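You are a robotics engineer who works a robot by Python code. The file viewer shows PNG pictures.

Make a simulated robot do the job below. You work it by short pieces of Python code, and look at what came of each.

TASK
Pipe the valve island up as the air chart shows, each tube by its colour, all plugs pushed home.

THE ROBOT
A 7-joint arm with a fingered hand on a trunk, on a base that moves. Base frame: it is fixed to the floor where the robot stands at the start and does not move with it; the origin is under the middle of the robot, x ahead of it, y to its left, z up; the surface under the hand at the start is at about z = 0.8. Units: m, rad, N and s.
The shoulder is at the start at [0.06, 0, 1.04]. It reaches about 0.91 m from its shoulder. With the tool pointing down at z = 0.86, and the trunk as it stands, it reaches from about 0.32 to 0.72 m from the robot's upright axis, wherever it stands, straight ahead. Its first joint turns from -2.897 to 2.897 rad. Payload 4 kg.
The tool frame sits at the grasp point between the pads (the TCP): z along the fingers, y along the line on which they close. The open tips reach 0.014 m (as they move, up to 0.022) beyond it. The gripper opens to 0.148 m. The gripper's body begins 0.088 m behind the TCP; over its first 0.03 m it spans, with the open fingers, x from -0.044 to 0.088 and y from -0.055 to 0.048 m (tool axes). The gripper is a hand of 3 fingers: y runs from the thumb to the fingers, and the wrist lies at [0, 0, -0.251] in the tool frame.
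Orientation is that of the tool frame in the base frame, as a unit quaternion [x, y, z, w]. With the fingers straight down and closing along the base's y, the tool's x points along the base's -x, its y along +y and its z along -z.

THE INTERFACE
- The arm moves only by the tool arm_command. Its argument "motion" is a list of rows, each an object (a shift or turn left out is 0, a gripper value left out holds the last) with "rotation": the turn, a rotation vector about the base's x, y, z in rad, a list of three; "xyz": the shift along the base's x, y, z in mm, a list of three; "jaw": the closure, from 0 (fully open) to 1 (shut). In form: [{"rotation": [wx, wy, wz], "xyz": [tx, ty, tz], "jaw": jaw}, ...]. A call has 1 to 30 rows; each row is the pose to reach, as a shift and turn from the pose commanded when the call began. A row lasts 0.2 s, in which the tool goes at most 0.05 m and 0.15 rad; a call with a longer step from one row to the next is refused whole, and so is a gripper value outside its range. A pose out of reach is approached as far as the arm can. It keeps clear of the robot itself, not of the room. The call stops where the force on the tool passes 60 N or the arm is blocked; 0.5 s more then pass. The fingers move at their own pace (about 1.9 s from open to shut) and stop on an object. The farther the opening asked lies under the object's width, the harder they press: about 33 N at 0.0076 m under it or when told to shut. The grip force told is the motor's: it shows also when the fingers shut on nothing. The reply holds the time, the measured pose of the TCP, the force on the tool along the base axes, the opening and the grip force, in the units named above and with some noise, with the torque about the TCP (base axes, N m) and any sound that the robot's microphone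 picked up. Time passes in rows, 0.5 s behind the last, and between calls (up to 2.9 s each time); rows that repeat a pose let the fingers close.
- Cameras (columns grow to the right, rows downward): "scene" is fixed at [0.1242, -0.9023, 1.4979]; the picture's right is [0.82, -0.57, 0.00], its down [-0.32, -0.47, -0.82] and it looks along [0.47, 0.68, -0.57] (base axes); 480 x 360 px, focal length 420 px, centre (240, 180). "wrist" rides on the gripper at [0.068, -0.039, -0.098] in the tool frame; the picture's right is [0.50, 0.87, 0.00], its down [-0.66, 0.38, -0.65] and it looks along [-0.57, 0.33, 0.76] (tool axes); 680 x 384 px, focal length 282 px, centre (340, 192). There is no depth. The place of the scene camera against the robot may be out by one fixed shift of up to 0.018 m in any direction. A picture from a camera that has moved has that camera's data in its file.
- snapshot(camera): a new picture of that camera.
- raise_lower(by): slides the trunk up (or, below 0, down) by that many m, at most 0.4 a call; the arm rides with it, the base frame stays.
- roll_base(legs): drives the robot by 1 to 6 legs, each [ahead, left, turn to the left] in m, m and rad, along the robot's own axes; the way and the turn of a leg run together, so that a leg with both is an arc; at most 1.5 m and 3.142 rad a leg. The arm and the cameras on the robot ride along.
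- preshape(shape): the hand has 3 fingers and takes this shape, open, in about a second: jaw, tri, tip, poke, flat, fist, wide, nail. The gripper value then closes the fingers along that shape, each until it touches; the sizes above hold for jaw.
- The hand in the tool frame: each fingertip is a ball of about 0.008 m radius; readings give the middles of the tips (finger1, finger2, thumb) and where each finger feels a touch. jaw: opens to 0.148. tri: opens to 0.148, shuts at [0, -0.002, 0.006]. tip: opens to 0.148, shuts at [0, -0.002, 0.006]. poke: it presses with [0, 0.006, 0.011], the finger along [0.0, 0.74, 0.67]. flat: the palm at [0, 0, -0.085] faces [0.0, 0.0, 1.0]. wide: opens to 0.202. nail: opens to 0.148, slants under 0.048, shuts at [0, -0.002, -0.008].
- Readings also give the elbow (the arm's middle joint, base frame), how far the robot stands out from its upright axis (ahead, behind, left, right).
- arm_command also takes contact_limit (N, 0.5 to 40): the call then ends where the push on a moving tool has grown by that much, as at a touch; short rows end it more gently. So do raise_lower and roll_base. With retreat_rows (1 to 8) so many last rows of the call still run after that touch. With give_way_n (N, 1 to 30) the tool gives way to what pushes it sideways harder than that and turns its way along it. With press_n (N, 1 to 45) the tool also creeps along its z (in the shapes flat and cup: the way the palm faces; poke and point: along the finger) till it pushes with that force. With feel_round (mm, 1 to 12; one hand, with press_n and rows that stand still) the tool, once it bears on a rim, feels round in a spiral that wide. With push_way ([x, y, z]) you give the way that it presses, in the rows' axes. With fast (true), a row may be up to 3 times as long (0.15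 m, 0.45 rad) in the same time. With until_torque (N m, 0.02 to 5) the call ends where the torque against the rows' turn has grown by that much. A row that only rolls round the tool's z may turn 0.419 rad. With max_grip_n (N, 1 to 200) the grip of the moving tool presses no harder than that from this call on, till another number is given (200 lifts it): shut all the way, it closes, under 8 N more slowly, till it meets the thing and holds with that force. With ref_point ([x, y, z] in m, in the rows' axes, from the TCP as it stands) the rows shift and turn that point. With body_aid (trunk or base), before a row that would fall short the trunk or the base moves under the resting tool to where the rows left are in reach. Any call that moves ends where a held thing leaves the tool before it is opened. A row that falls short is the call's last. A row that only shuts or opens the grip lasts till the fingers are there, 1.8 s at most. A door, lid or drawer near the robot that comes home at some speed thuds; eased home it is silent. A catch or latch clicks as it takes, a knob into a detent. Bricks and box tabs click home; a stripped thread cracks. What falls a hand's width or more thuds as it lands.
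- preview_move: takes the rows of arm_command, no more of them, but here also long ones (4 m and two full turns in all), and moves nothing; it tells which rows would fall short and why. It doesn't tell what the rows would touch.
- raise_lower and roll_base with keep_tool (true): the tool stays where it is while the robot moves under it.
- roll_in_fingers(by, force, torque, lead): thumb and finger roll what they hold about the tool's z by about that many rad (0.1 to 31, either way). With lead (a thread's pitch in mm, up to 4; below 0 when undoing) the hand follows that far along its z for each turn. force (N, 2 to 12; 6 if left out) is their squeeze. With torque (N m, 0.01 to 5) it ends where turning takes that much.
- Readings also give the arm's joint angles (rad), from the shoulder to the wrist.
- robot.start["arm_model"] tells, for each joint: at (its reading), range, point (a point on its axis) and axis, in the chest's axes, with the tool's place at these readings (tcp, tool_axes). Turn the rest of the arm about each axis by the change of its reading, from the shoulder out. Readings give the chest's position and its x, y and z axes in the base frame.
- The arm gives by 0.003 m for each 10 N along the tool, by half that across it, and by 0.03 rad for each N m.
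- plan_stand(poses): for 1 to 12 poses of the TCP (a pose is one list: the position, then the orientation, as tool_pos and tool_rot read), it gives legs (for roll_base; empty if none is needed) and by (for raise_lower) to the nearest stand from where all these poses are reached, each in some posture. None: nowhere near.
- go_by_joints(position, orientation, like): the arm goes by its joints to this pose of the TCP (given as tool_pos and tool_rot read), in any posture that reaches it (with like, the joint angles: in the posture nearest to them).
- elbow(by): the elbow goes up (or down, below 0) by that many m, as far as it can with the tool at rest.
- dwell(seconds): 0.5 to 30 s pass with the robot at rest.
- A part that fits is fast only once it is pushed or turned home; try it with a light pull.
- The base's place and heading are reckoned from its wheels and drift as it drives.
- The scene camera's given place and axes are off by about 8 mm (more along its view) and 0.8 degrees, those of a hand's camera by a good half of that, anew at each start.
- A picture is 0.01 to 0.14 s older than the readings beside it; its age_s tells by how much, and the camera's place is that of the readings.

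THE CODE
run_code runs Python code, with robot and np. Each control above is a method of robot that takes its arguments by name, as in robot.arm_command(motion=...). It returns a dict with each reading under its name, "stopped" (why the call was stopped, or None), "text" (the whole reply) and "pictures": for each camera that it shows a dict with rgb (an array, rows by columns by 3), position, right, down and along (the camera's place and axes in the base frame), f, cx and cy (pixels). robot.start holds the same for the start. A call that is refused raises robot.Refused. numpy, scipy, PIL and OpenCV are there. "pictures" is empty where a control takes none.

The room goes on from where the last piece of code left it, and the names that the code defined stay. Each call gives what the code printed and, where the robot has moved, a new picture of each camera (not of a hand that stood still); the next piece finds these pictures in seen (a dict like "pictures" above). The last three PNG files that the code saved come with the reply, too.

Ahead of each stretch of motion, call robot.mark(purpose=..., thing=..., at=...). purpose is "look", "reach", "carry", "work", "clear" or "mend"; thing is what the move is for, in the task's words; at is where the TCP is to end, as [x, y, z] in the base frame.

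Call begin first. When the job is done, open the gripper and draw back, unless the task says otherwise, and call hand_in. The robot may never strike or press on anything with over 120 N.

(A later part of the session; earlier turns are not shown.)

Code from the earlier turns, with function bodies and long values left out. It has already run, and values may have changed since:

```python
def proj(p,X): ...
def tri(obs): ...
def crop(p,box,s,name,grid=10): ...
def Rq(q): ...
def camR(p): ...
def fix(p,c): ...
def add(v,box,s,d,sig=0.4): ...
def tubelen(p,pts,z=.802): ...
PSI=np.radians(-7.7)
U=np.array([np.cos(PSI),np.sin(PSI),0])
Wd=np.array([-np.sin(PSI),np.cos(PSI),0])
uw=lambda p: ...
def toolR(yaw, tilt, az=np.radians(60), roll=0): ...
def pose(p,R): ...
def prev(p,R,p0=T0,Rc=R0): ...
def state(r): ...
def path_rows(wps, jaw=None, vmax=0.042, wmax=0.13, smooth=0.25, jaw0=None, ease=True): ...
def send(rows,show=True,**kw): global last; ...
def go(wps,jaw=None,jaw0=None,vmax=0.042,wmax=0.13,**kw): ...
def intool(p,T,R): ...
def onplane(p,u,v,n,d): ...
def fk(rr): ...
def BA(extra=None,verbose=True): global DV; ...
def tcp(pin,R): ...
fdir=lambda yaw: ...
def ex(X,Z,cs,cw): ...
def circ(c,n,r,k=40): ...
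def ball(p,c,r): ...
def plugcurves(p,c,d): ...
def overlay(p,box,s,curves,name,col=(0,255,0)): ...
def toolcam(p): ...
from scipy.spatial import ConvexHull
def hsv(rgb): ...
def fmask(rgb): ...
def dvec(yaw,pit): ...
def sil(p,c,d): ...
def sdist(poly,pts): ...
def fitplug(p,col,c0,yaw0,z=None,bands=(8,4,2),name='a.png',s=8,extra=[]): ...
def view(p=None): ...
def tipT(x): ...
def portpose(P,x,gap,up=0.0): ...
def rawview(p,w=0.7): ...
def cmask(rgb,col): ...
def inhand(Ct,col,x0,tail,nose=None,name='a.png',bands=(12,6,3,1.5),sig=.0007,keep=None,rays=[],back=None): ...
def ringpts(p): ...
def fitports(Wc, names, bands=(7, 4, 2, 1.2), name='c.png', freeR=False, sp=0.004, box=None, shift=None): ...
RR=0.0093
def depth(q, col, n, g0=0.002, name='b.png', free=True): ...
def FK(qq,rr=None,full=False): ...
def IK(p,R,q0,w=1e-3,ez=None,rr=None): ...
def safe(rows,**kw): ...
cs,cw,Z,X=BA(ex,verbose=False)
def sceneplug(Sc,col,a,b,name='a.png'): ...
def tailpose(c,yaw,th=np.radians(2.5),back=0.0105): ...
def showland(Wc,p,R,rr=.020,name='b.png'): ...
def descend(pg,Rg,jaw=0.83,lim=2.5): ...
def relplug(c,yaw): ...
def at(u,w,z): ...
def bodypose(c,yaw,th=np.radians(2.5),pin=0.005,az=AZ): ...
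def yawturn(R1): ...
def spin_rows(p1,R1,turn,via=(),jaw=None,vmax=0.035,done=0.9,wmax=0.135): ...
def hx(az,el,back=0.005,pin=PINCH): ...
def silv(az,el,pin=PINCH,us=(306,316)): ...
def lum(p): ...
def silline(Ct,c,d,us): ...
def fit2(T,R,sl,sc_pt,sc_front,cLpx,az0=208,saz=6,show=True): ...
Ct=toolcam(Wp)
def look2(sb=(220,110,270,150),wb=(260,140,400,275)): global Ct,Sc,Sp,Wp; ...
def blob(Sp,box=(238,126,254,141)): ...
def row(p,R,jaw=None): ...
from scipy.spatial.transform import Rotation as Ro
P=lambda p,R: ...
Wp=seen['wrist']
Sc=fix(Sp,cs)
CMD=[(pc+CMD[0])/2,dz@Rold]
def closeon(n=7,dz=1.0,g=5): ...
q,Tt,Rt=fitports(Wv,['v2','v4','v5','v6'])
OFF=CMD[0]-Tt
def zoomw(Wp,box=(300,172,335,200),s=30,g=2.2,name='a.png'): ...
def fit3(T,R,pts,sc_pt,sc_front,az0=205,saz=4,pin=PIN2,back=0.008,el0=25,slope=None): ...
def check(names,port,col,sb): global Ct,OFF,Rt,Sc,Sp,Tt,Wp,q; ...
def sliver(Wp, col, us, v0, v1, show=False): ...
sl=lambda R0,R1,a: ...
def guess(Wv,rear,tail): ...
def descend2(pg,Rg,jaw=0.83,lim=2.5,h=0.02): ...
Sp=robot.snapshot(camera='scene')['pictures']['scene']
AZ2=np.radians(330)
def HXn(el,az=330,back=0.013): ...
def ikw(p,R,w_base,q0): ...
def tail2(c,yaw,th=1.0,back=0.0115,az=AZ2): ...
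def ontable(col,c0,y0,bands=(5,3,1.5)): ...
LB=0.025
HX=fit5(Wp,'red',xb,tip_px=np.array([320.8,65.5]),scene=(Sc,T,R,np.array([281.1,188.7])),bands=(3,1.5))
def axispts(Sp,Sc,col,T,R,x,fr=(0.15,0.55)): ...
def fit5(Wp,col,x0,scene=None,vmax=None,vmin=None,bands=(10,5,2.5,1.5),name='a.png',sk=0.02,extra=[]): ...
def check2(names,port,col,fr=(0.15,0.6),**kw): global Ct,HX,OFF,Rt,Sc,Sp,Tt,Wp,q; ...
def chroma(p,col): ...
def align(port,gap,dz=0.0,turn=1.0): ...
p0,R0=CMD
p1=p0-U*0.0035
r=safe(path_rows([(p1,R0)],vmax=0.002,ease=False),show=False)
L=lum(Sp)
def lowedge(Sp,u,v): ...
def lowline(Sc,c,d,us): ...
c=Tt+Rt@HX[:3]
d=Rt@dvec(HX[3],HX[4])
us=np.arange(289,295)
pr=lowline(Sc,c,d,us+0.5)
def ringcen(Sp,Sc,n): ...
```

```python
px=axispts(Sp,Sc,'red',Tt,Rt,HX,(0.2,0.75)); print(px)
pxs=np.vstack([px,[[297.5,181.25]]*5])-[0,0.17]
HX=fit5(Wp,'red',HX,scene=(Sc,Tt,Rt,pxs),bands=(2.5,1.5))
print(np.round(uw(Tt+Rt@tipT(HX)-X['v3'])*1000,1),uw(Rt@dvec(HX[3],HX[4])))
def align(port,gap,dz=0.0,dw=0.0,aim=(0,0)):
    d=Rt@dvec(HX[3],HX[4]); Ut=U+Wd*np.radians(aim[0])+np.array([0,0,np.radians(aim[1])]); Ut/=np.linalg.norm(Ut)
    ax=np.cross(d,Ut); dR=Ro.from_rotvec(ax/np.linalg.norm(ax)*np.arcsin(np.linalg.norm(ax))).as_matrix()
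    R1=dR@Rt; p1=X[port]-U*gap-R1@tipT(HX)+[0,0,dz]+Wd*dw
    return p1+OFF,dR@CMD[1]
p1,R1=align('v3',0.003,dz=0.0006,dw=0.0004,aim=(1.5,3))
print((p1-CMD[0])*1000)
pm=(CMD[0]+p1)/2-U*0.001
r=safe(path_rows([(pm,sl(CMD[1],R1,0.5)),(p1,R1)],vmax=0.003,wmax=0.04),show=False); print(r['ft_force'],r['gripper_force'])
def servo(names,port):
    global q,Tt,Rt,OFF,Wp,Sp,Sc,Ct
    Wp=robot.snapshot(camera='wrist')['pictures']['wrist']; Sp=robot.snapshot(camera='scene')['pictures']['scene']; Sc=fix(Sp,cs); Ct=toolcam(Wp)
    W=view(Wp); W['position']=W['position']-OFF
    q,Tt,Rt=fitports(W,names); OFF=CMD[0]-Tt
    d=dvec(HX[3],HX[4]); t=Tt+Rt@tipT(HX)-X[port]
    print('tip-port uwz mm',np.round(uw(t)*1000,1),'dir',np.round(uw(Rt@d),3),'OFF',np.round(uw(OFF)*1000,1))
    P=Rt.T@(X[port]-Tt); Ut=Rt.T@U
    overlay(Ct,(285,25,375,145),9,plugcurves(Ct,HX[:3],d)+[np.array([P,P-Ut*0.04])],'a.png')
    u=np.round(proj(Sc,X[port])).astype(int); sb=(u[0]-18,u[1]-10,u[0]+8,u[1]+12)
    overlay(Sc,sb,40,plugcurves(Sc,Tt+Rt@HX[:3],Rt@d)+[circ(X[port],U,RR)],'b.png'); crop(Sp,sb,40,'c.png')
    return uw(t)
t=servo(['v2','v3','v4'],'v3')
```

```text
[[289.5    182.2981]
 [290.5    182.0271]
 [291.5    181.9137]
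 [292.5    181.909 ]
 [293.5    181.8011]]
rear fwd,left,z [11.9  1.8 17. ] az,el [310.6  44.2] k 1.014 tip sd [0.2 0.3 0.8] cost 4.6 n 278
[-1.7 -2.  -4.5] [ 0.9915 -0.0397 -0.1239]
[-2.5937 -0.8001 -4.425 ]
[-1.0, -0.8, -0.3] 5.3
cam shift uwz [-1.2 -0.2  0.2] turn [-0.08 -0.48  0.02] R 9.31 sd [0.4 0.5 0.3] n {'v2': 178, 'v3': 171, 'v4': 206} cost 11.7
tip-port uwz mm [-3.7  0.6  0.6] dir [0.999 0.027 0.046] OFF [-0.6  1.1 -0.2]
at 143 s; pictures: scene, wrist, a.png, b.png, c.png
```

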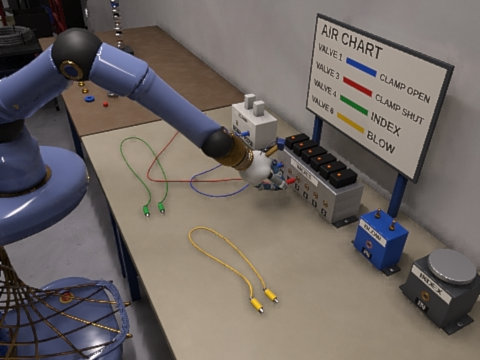

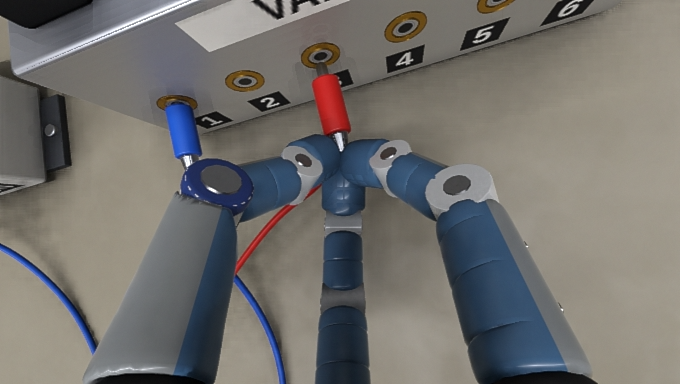

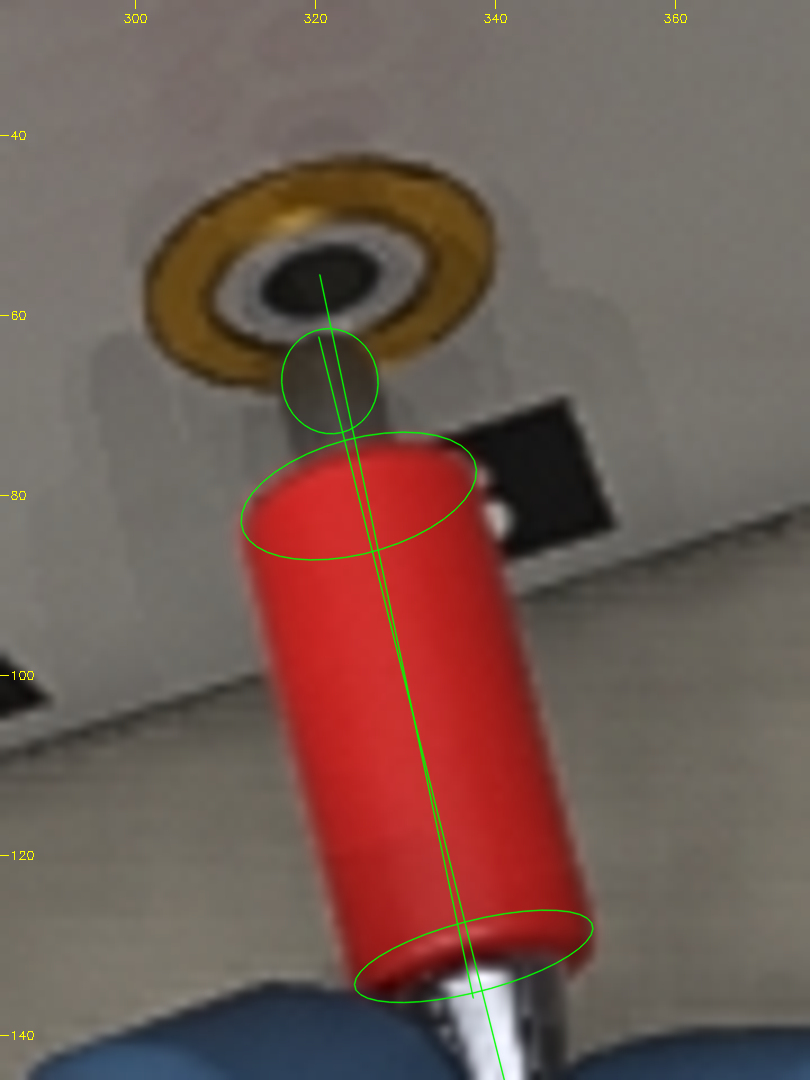

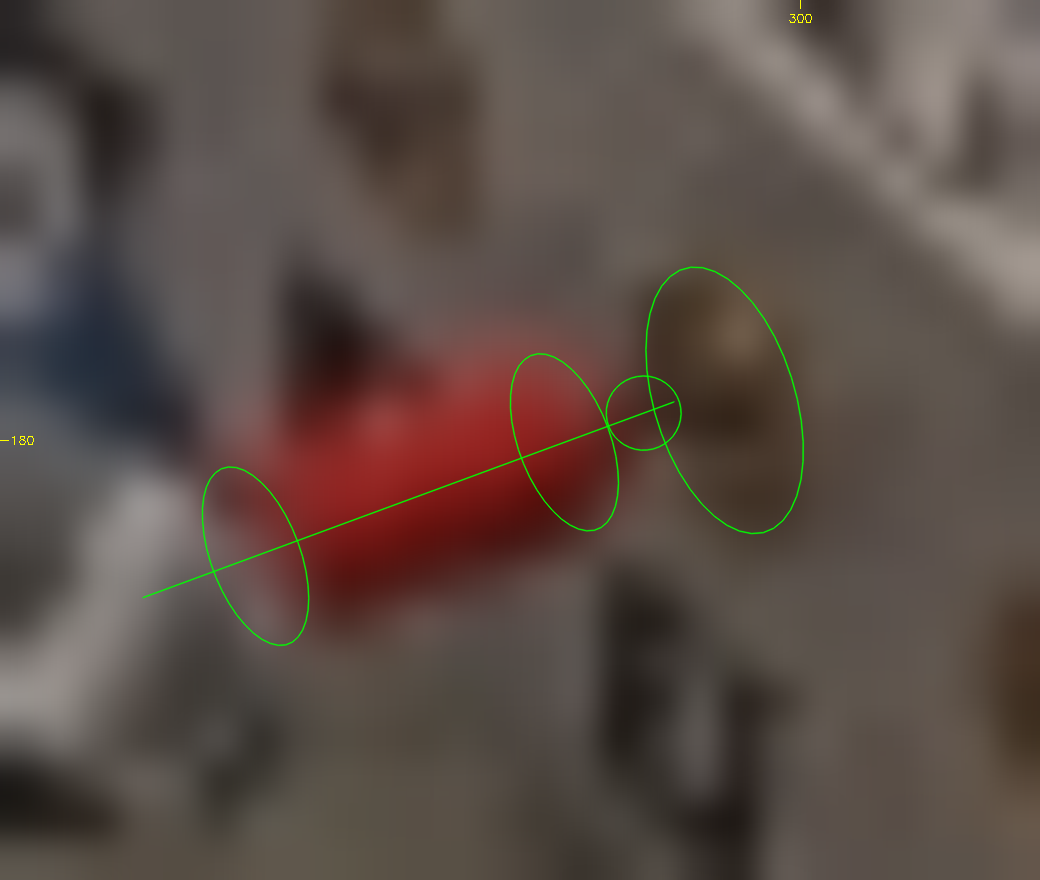

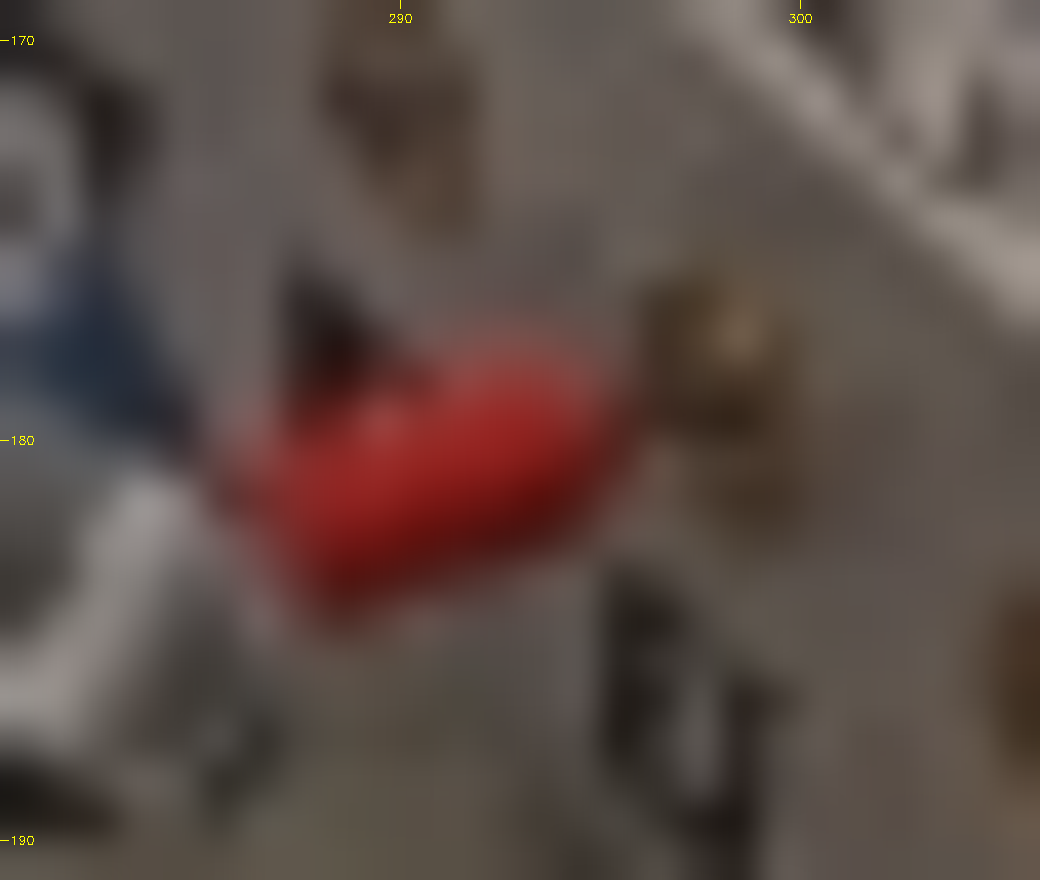

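```python
p0,R0=CMD
pa=p0+U*0.002-[0,0,0.0004]; p1=pa+U*0.0065
robot.mark(purpose='work',thing='push red plug into valve 3',at=[float(v) for v in p1])
r=safe(path_rows([(pa,R0),(p1,R0)],vmax=0.002,ease=False),contact_limit=5)
t=servo(['v2','v4'],'v3')
crop(Wp,(285,25,375,165),8,'b.png')
```

```text
time: 145.3
tool_pos: [0.7433, -0.2309, 0.8533]
tool_rot: [0.815, -0.425, 0.37, -0.136]
ft_force: [-1.4, 0.0, -0.1]
ft_torque: [0.01, -0.01, -0.01]
width: 0.0007
gripper_force: 4.9
fingertips: [[0.0051, 0.0059, 0.0053], [-0.0041, 0.0041, 0.0061], [-0.0006, -0.0086, 0.0054]]
touch: [-, -, [0.0025, -0.0039, 0.0084]]
joint angles: [0.88, 0.883, 0.41, 1.553, 1.08, 0.211, 0.675]
joints allow a turn about the tool's z of: [2.443, -5.585]
trunk travel left (down, up): [-0.474, 0.116]
stopped in row 5: the force on the tool changed by as much as was asked; the commanded pose now lies on the row's line, as far along as the tool got
err mm [0. 0. 0.] deg [0. 0. 0.]
cam shift uwz [-0.7  0.2 -1.4] turn [-0.04 -0.38  0.04] R 9.3 sd [0.4 0.6 0.3] n {'v2': 177, 'v4': 203} cost 8.2
tip-port uwz mm [ 3.4  0.2 -0. ] dir [0.999 0.028 0.045] OFF [-0.7  0.8  1.1]
at 145 s; pictures: scene, wrist, a.png, c.png, b.png
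```

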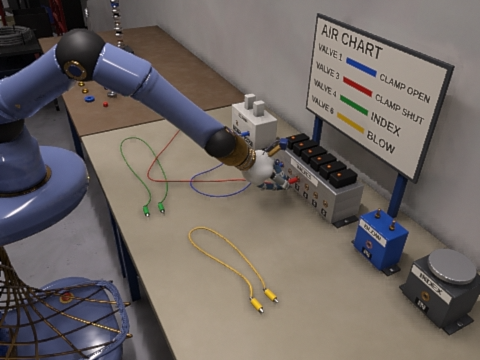

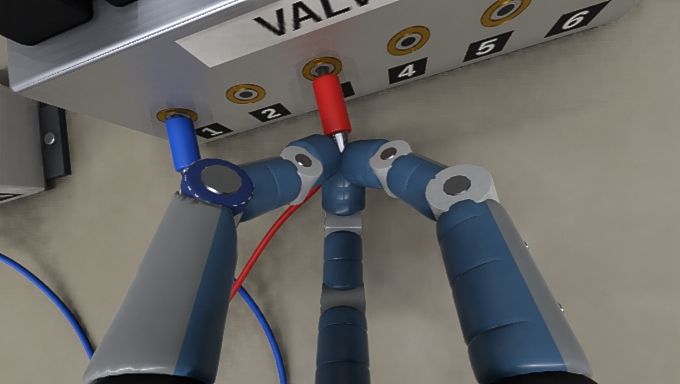

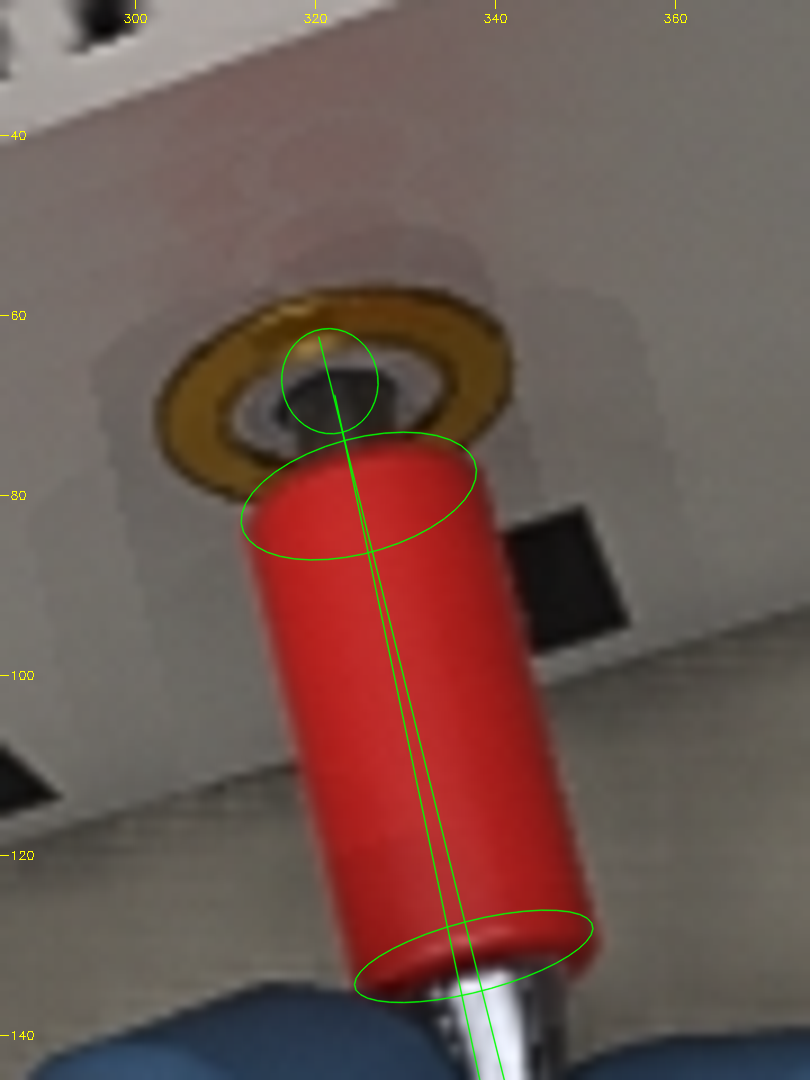

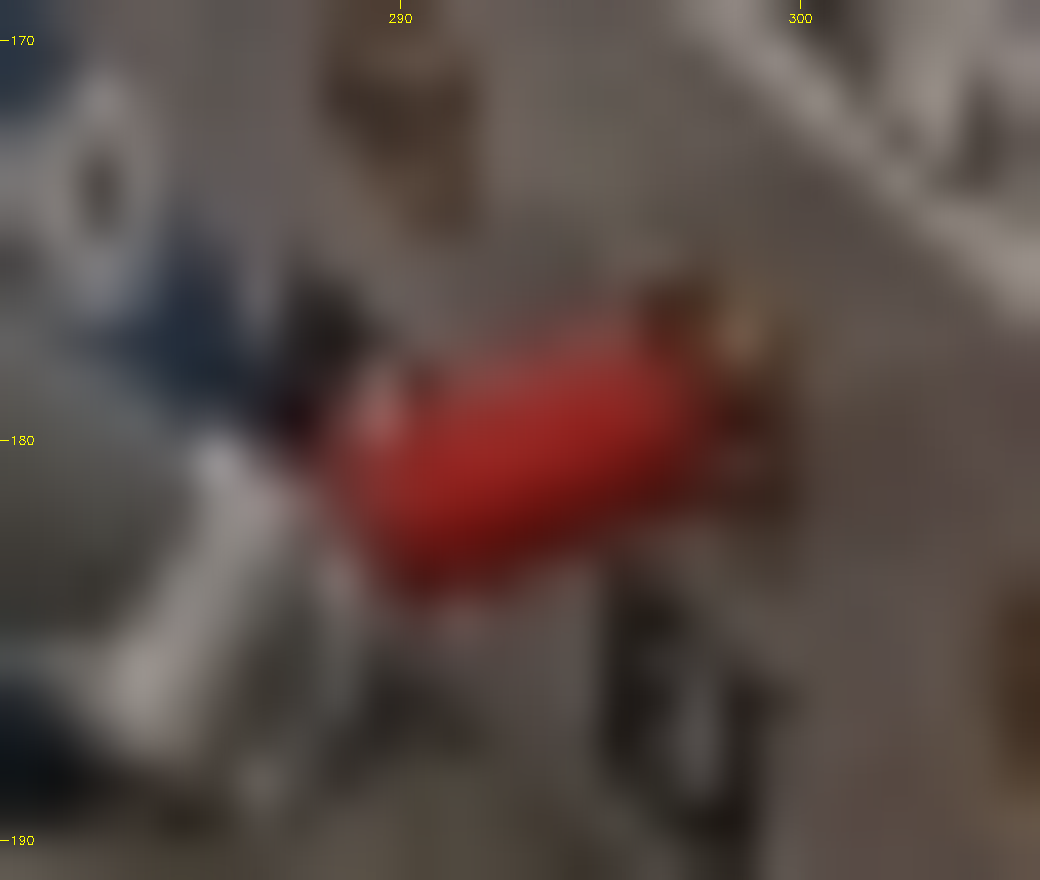

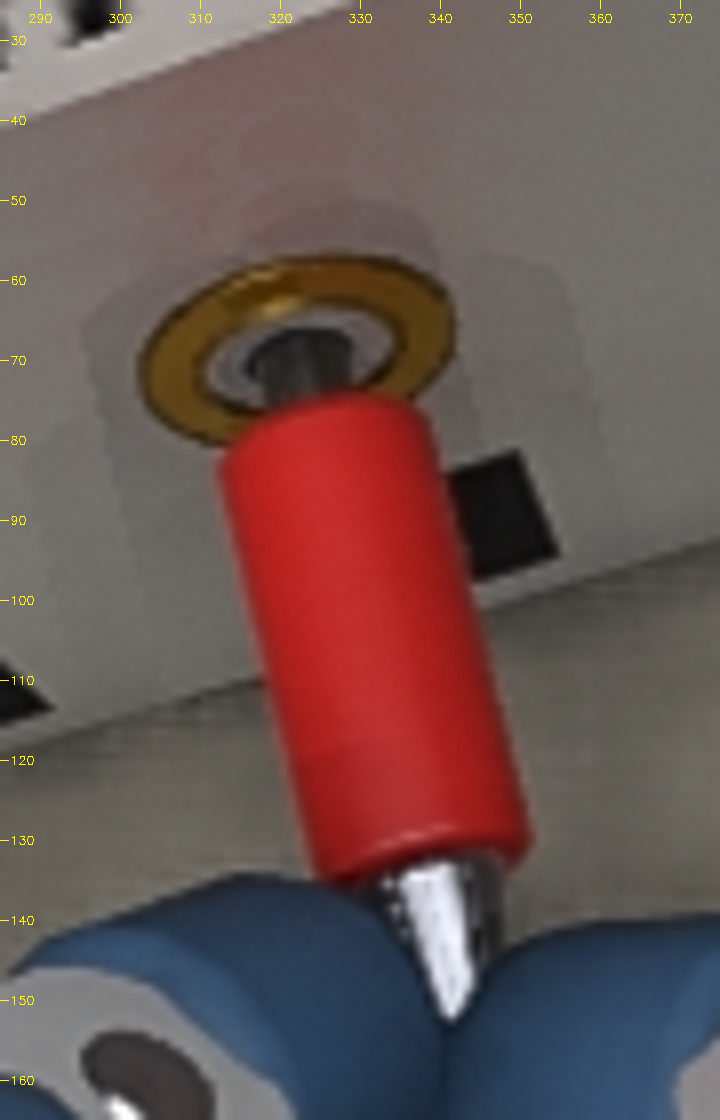

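```python
p0,R0=CMD
p1=p0+U*0.011+Wd*0.0004
robot.mark(purpose='work',thing='push red plug home in valve 3',at=[float(v) for v in p1])
r=safe(path_rows([(p1,R0)],vmax=0.002,ease=False),contact_limit=16)
t=servo(['v2','v4'],'v3')
crop(Wp,(285,25,385,185),7,'b.png')
```

```text
time: 147.0
tool_pos: [0.7514, -0.2319, 0.8539]
tool_rot: [0.815, -0.425, 0.369, -0.136]
ft_force: [-10.8, 1.1, -0.5]
ft_torque: [0.08, 0.05, -0.01]
width: 0.0011
gripper_force: 5.1
fingertips: [[0.0034, 0.0072, 0.0037], [-0.0051, 0.0032, 0.0061], [-0.0001, -0.007, 0.0056]]
touch: [[0.0018, 0.0042, 0.0069], -, [0.002, -0.0023, 0.0078]]
joint angles: [0.838, 0.887, 0.367, 1.522, 1.066, 0.232, 0.721]
joints allow a turn about the tool's z of: [2.443, -5.585]
trunk travel left (down, up): [-0.474, 0.116]
err mm [-2.9  0.1  0.6] deg [0.05 0.09 0.02]
cam shift uwz [-4.8  0.5  0.9] turn [-0.03 -0.37  0.04] R 9.3 sd [0.4 0.6 0.3] n {'v2': 174, 'v4': 199} cost 8.3
tip-port uwz mm [10.2  1.2  0.9] dir [0.999 0.028 0.043] OFF [ 3.5  0.2 -0. ]
at 147 s; pictures: scene, wrist, a.png, c.png, b.png
```

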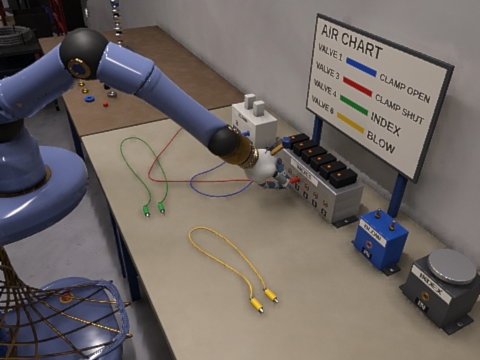

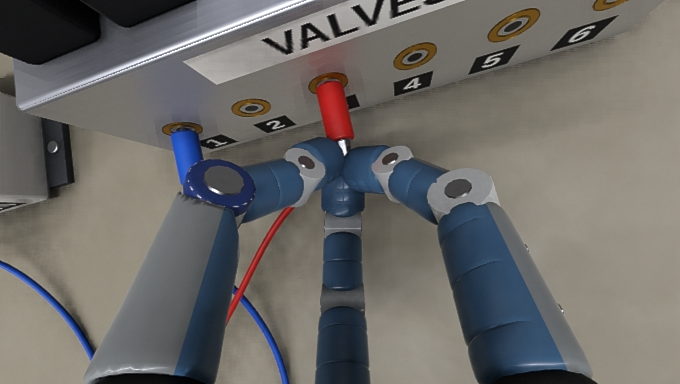

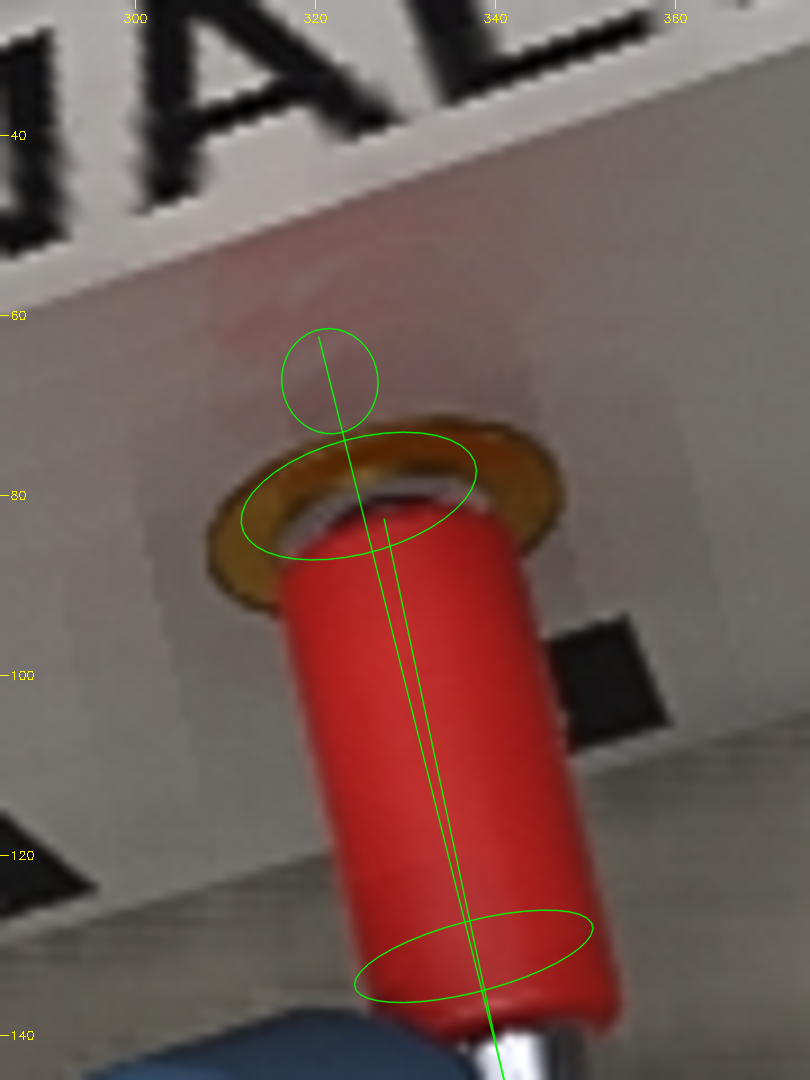

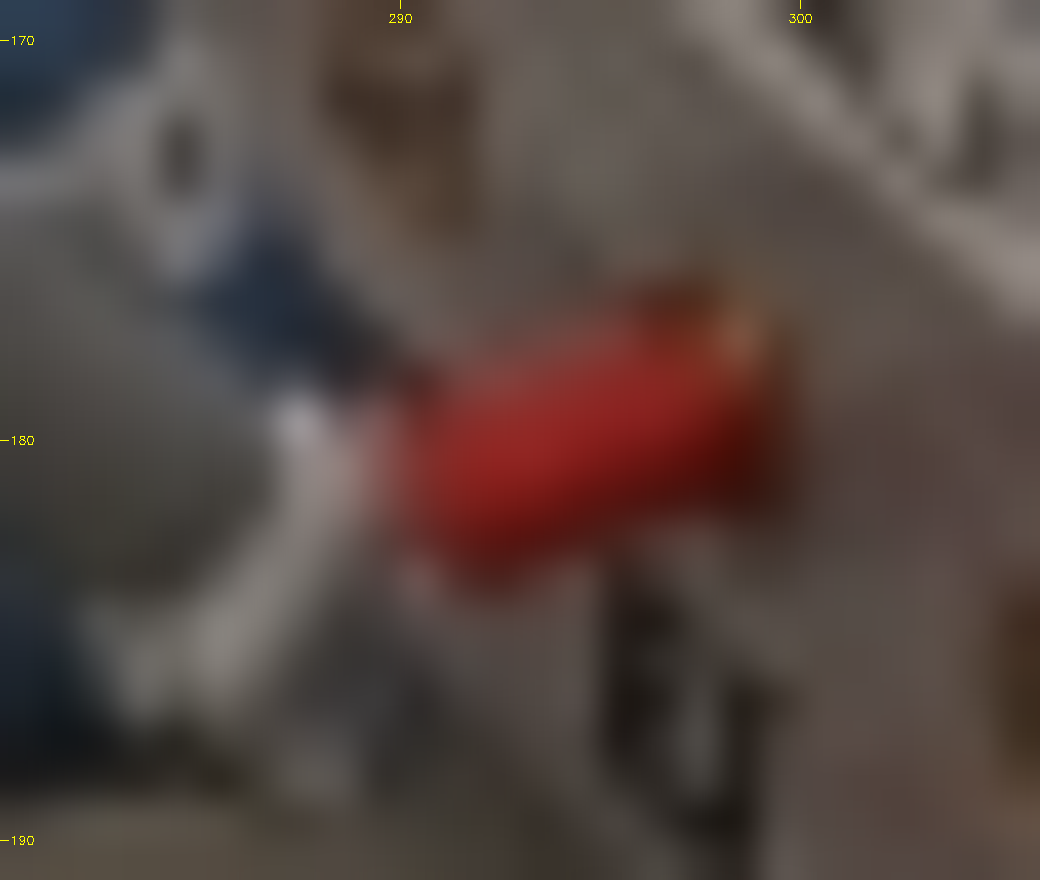

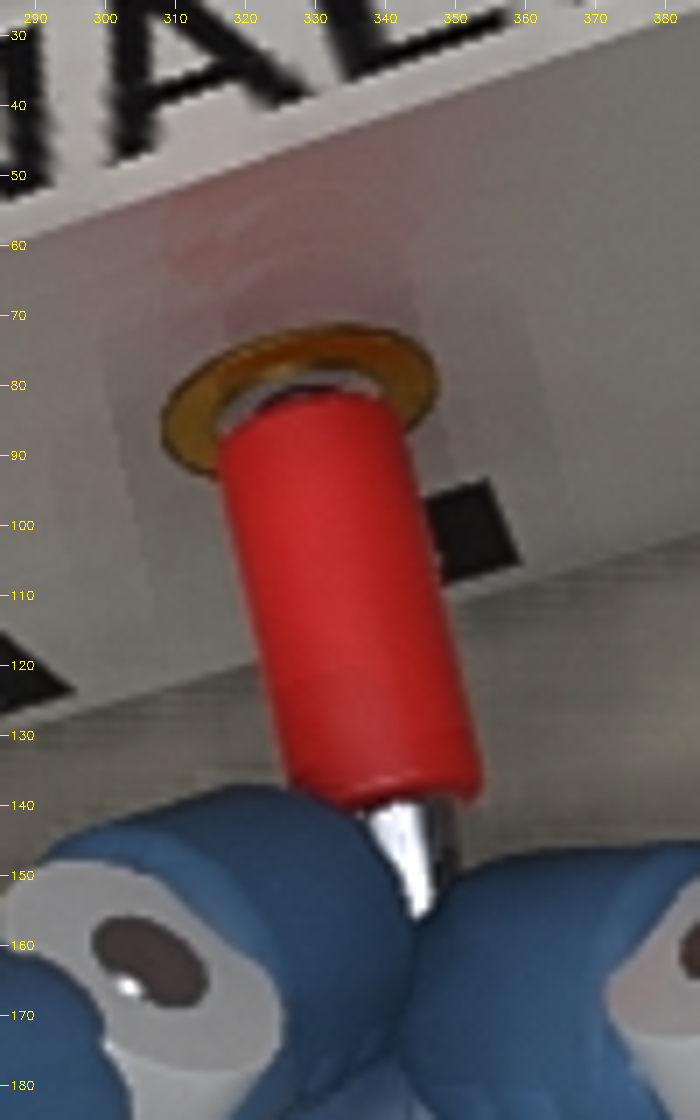

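```python
p0,R0=CMD
p1=p0+U*0.009
r=safe(path_rows([(p1,R0)],vmax=0.002,ease=False),contact_limit=13)
t=servo(['v2','v4'],'v3')
crop(Wp,(285,45,385,205),7,'b.png')
```

```text
time: 148.8
tool_pos: [0.7521, -0.2313, 0.854]
tool_rot: [0.816, -0.426, 0.367, -0.134]
ft_force: [-8.2, 2.4, 0.8]
ft_torque: [0.03, 0.08, 0.0]
width: 0.0013
gripper_force: 5.0
fingertips: [[0.0034, 0.0072, 0.0037], [-0.0051, 0.0032, 0.0061], [-0.0001, -0.007, 0.0056]]
touch: [-, -, [0.0036, -0.0029, 0.0086]]
joint angles: [0.82, 0.885, 0.344, 1.511, 1.058, 0.244, 0.742]
joints allow a turn about the tool's z of: [2.443, -5.585]
trunk travel left (down, up): [-0.474, 0.116]
heard: snap
stopped in row 5: the force on the tool changed by as much as was asked; the commanded pose now lies on the row's line, as far along as the tool got
err mm [0. 0. 0.] deg [0. 0. 0.]
cam shift uwz [ 3.4 -0.8 -0.7] turn [-0.09 -0.42  0.1 ] R 9.3 sd [0.4 0.6 0.3] n {'v2': 173, 'v4': 198} cost 9.5
tip-port uwz mm [12.2  0.8  0.8] dir [0.999 0.027 0.038] OFF [-0.8  1.   0.5]
at 149 s; pictures: scene, wrist, a.png, c.png, b.png
```

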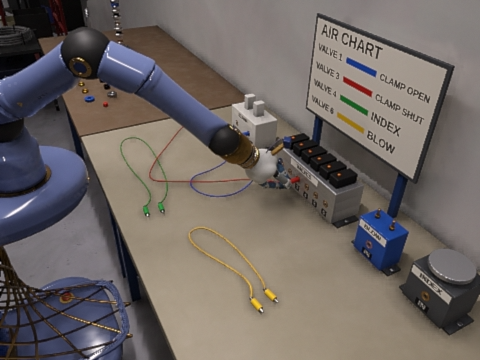

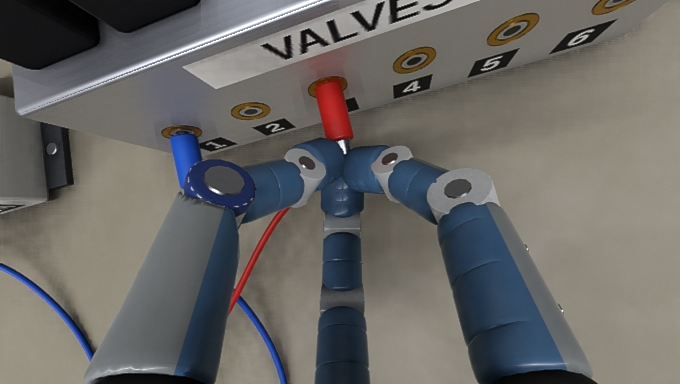

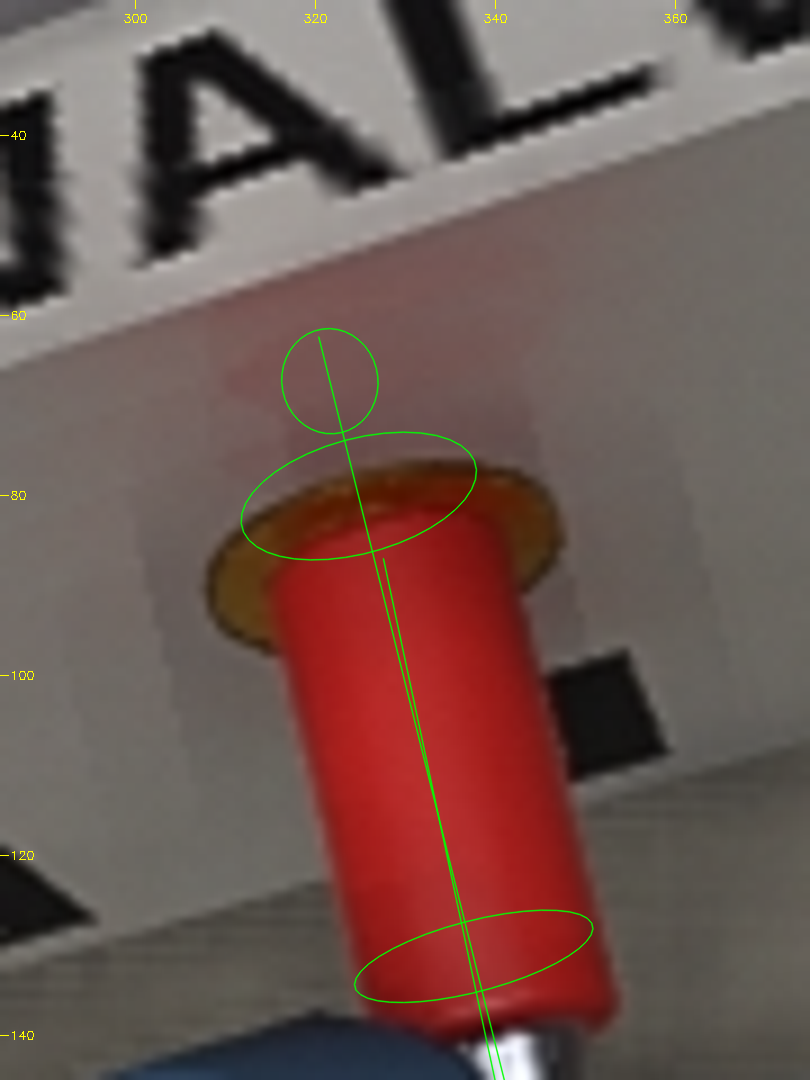

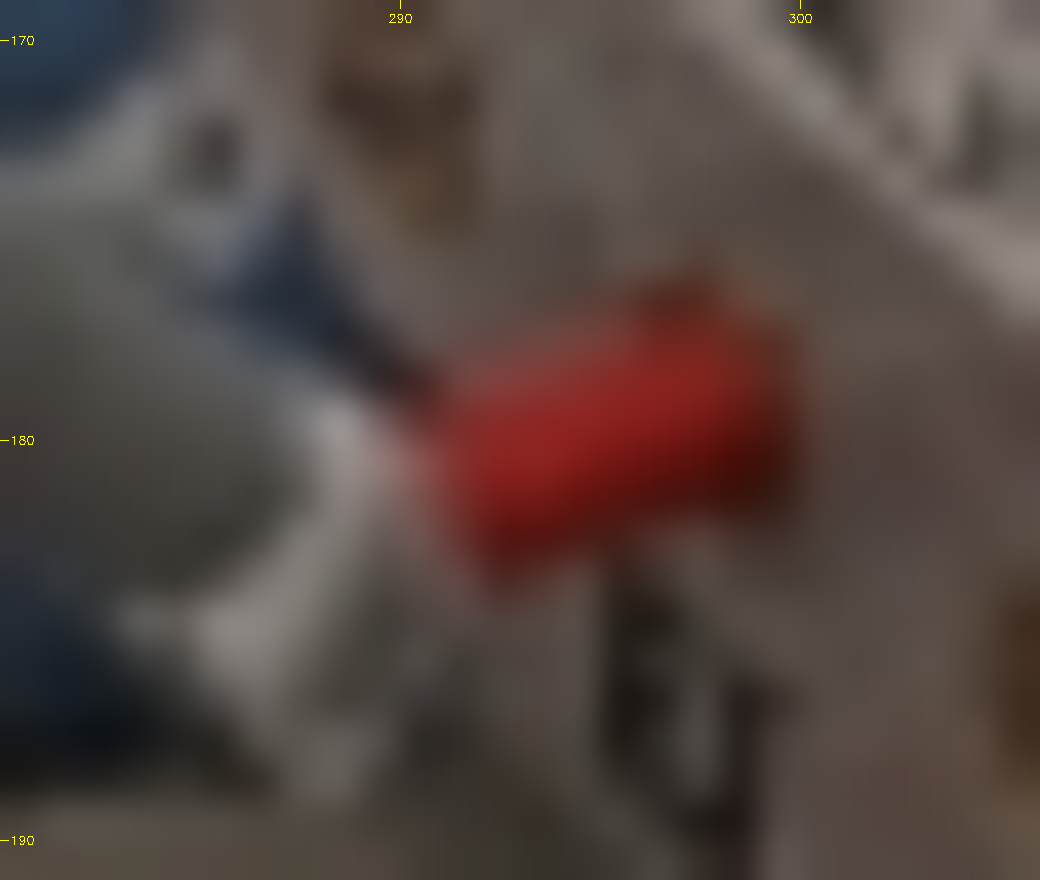

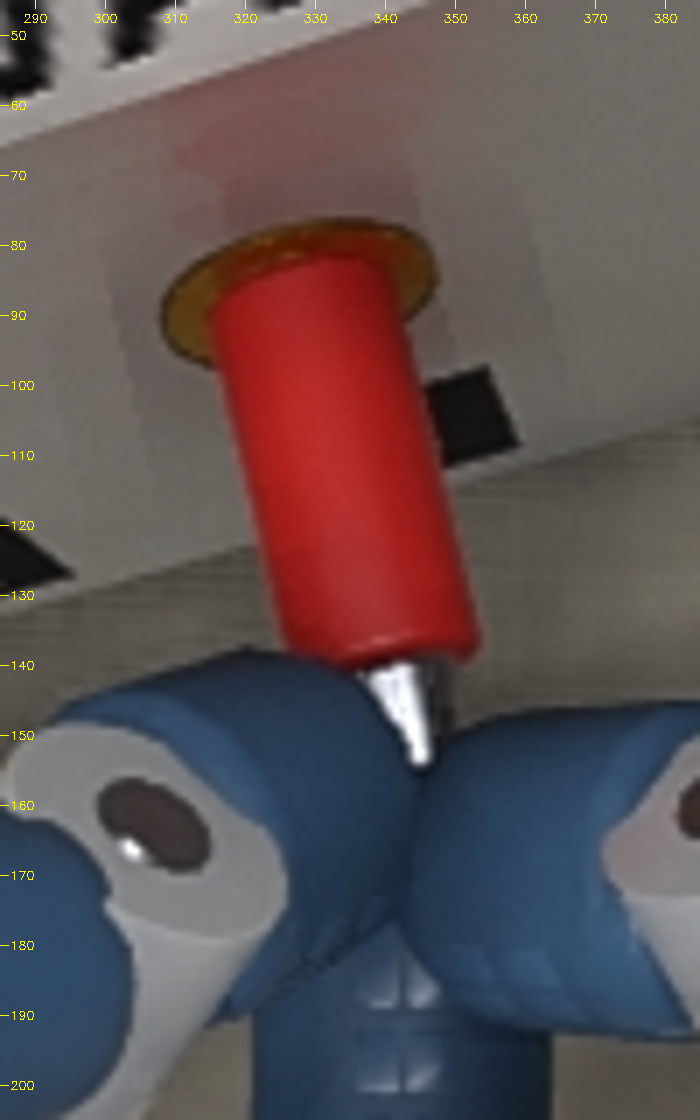

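```python
p0,R0=CMD
p1=p0-U*0.012
robot.mark(purpose='work',thing='light pull on red plug in valve 3',at=[float(v) for v in p1])
r=safe(path_rows([(p1,R0)],vmax=0.004,ease=False))
Wp=robot.snapshot(camera='wrist')['pictures']['wrist']
crop(Wp,(285,25,385,185),7,'b.png')
```

```text
time: 150.0
tool_pos: [0.7441, -0.2287, 0.852]
tool_rot: [0.813, -0.425, 0.372, -0.138]
ft_force: [-0.1, -0.5, -0.2]
ft_torque: [0.0, 0.0, 0.0]
width: 0.0
gripper_force: 10.2
fingertips: [[0.0036, 0.004, 0.0037], [-0.0042, 0.001, 0.0065], [-0.0001, -0.007, 0.0056]]
joint angles: [0.89, 0.883, 0.426, 1.559, 1.089, 0.206, 0.663]
joints allow a turn about the tool's z of: [2.443, -5.76]
trunk travel left (down, up): [-0.474, 0.116]
err mm [ 3.9  1.  -2. ] deg [ 0.13 -0.8   0.04]
at 150 s; pictures: scene, wrist, b.png
```

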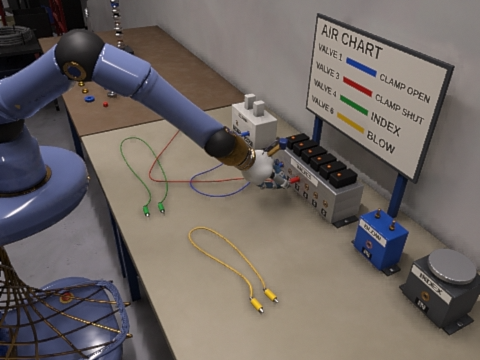

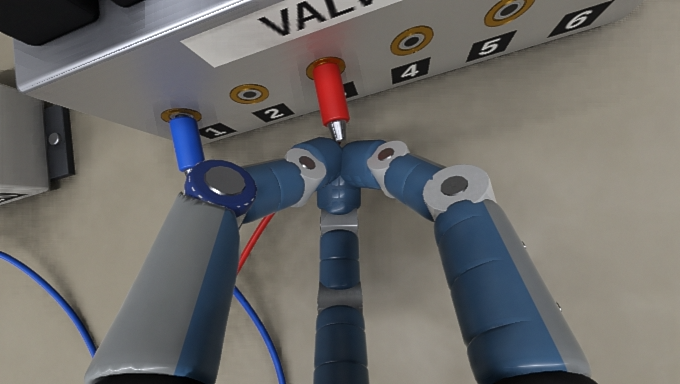

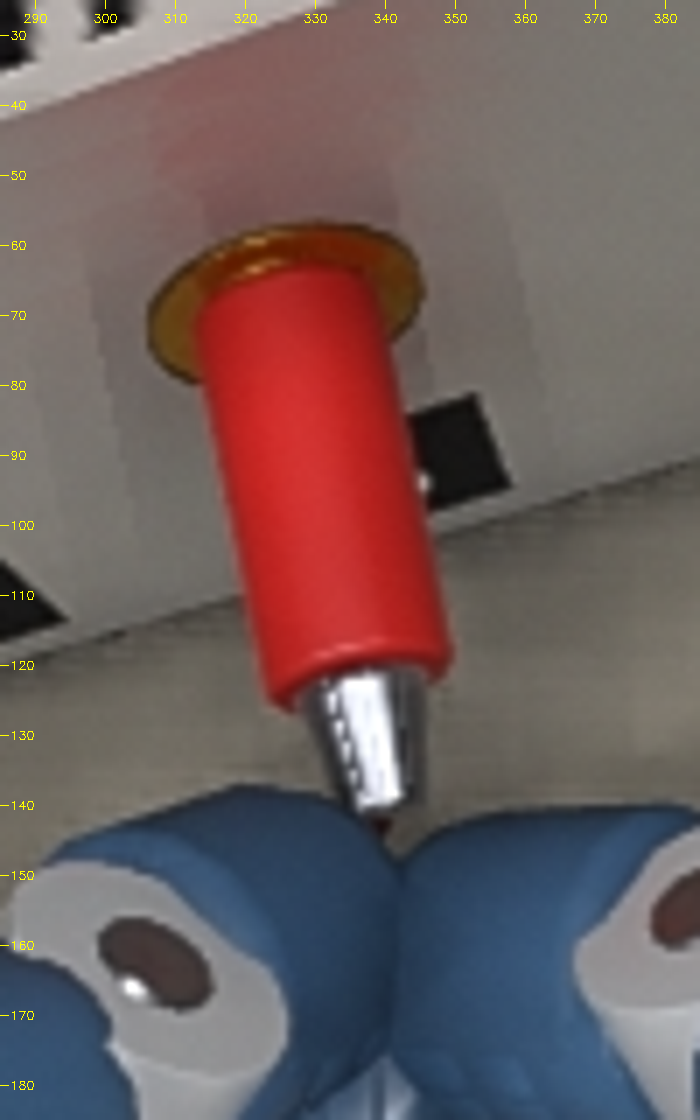

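```python
f0=dvec(AZ2,0)
rearB=X['v1']-U*(0.002+LB)
Rb=toolR(PSI,np.radians(32),AZ2)
pb=rearB-Rb@(f0*0.0135+[0,0,0.0125])
OFF=at(-0.002,0.0,0.0015)
hov=pb+OFF+[0,0,0.02]-U*0.006
p0,R0=CMD
robot.mark(purpose='clear',thing='red plug in valve 3',at=[float(v) for v in p0+[0,0,0.025]])
r=safe([row(p0,R0,0.92),row(p0+[0,0,0.005],R0,0.86),row(p0+[0,0,0.016]+Wd*0.002,sl(R0,Rb,0.1),0.86)],show=False)
robot.mark(purpose='reach',thing='blue plug in valve 1',at=[float(v) for v in pb])
r=safe(path_rows([(p0+[0,0,0.028]+Wd*0.02,sl(R0,Rb,0.35)),(hov+[0,0,0.004]-Wd*0.012,sl(R0,Rb,0.9)),(hov,Rb)],jaw=0.86,vmax=0.026))
Wp=robot.snapshot(camera='wrist')['pictures']['wrist']
W=view(Wp); W['position']=W['position']-OFF
q,Tt,Rt=fitports(W,['v1','v2','v3']); OFF=CMD[0]-Tt; print(uw(OFF))
print(depth(q,'blue','v1',name='a.png')); print(depth(q,'red','v3',g0=-0.001,name='b.png'))
```

```text
time: 153.3
tool_pos: [0.7553, -0.1533, 0.875]
tool_rot: [0.907, -0.312, 0.277, -0.055]
ft_force: [0.1, 0.6, -0.1]
ft_torque: [0.02, 0.0, 0.0]
width: 0.0211
gripper_force: 0.0
fingertips: [[0.0162, 0.0098, 0.0058], [-0.0157, 0.0093, 0.0057], [0.0001, -0.0193, 0.0065]]
joint angles: [0.372, 0.733, -0.08, 1.531, 0.698, 0.438, 1.11]
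joints allow a turn about the tool's z of: [2.094, -5.411]
trunk travel left (down, up): [-0.474, 0.116]
err mm [ 3.2  0.2 -0.8] deg [ 0.   -0.82 -0.23]
cam shift uwz [-1.4 -0.9  0.3] turn [-0.01 -0.13  0.08] R 9.3 sd [0.5 0.6 0.6] n {'v1': 97, 'v2': 161, 'v3': 106} cost 10.2
[-0.0026  0.0006  0.0014]
v1 gap mm 2.9 slant [ 1.5 -0.2] n 252
[ 0.0029  0.0265 -0.0029]
v3 gap mm 0.3 slant [-2.2  1.6] n 273
[ 0.0003 -0.0389  0.028 ]
at 153 s; pictures: scene, wrist, c.png, a.png, b.png
```

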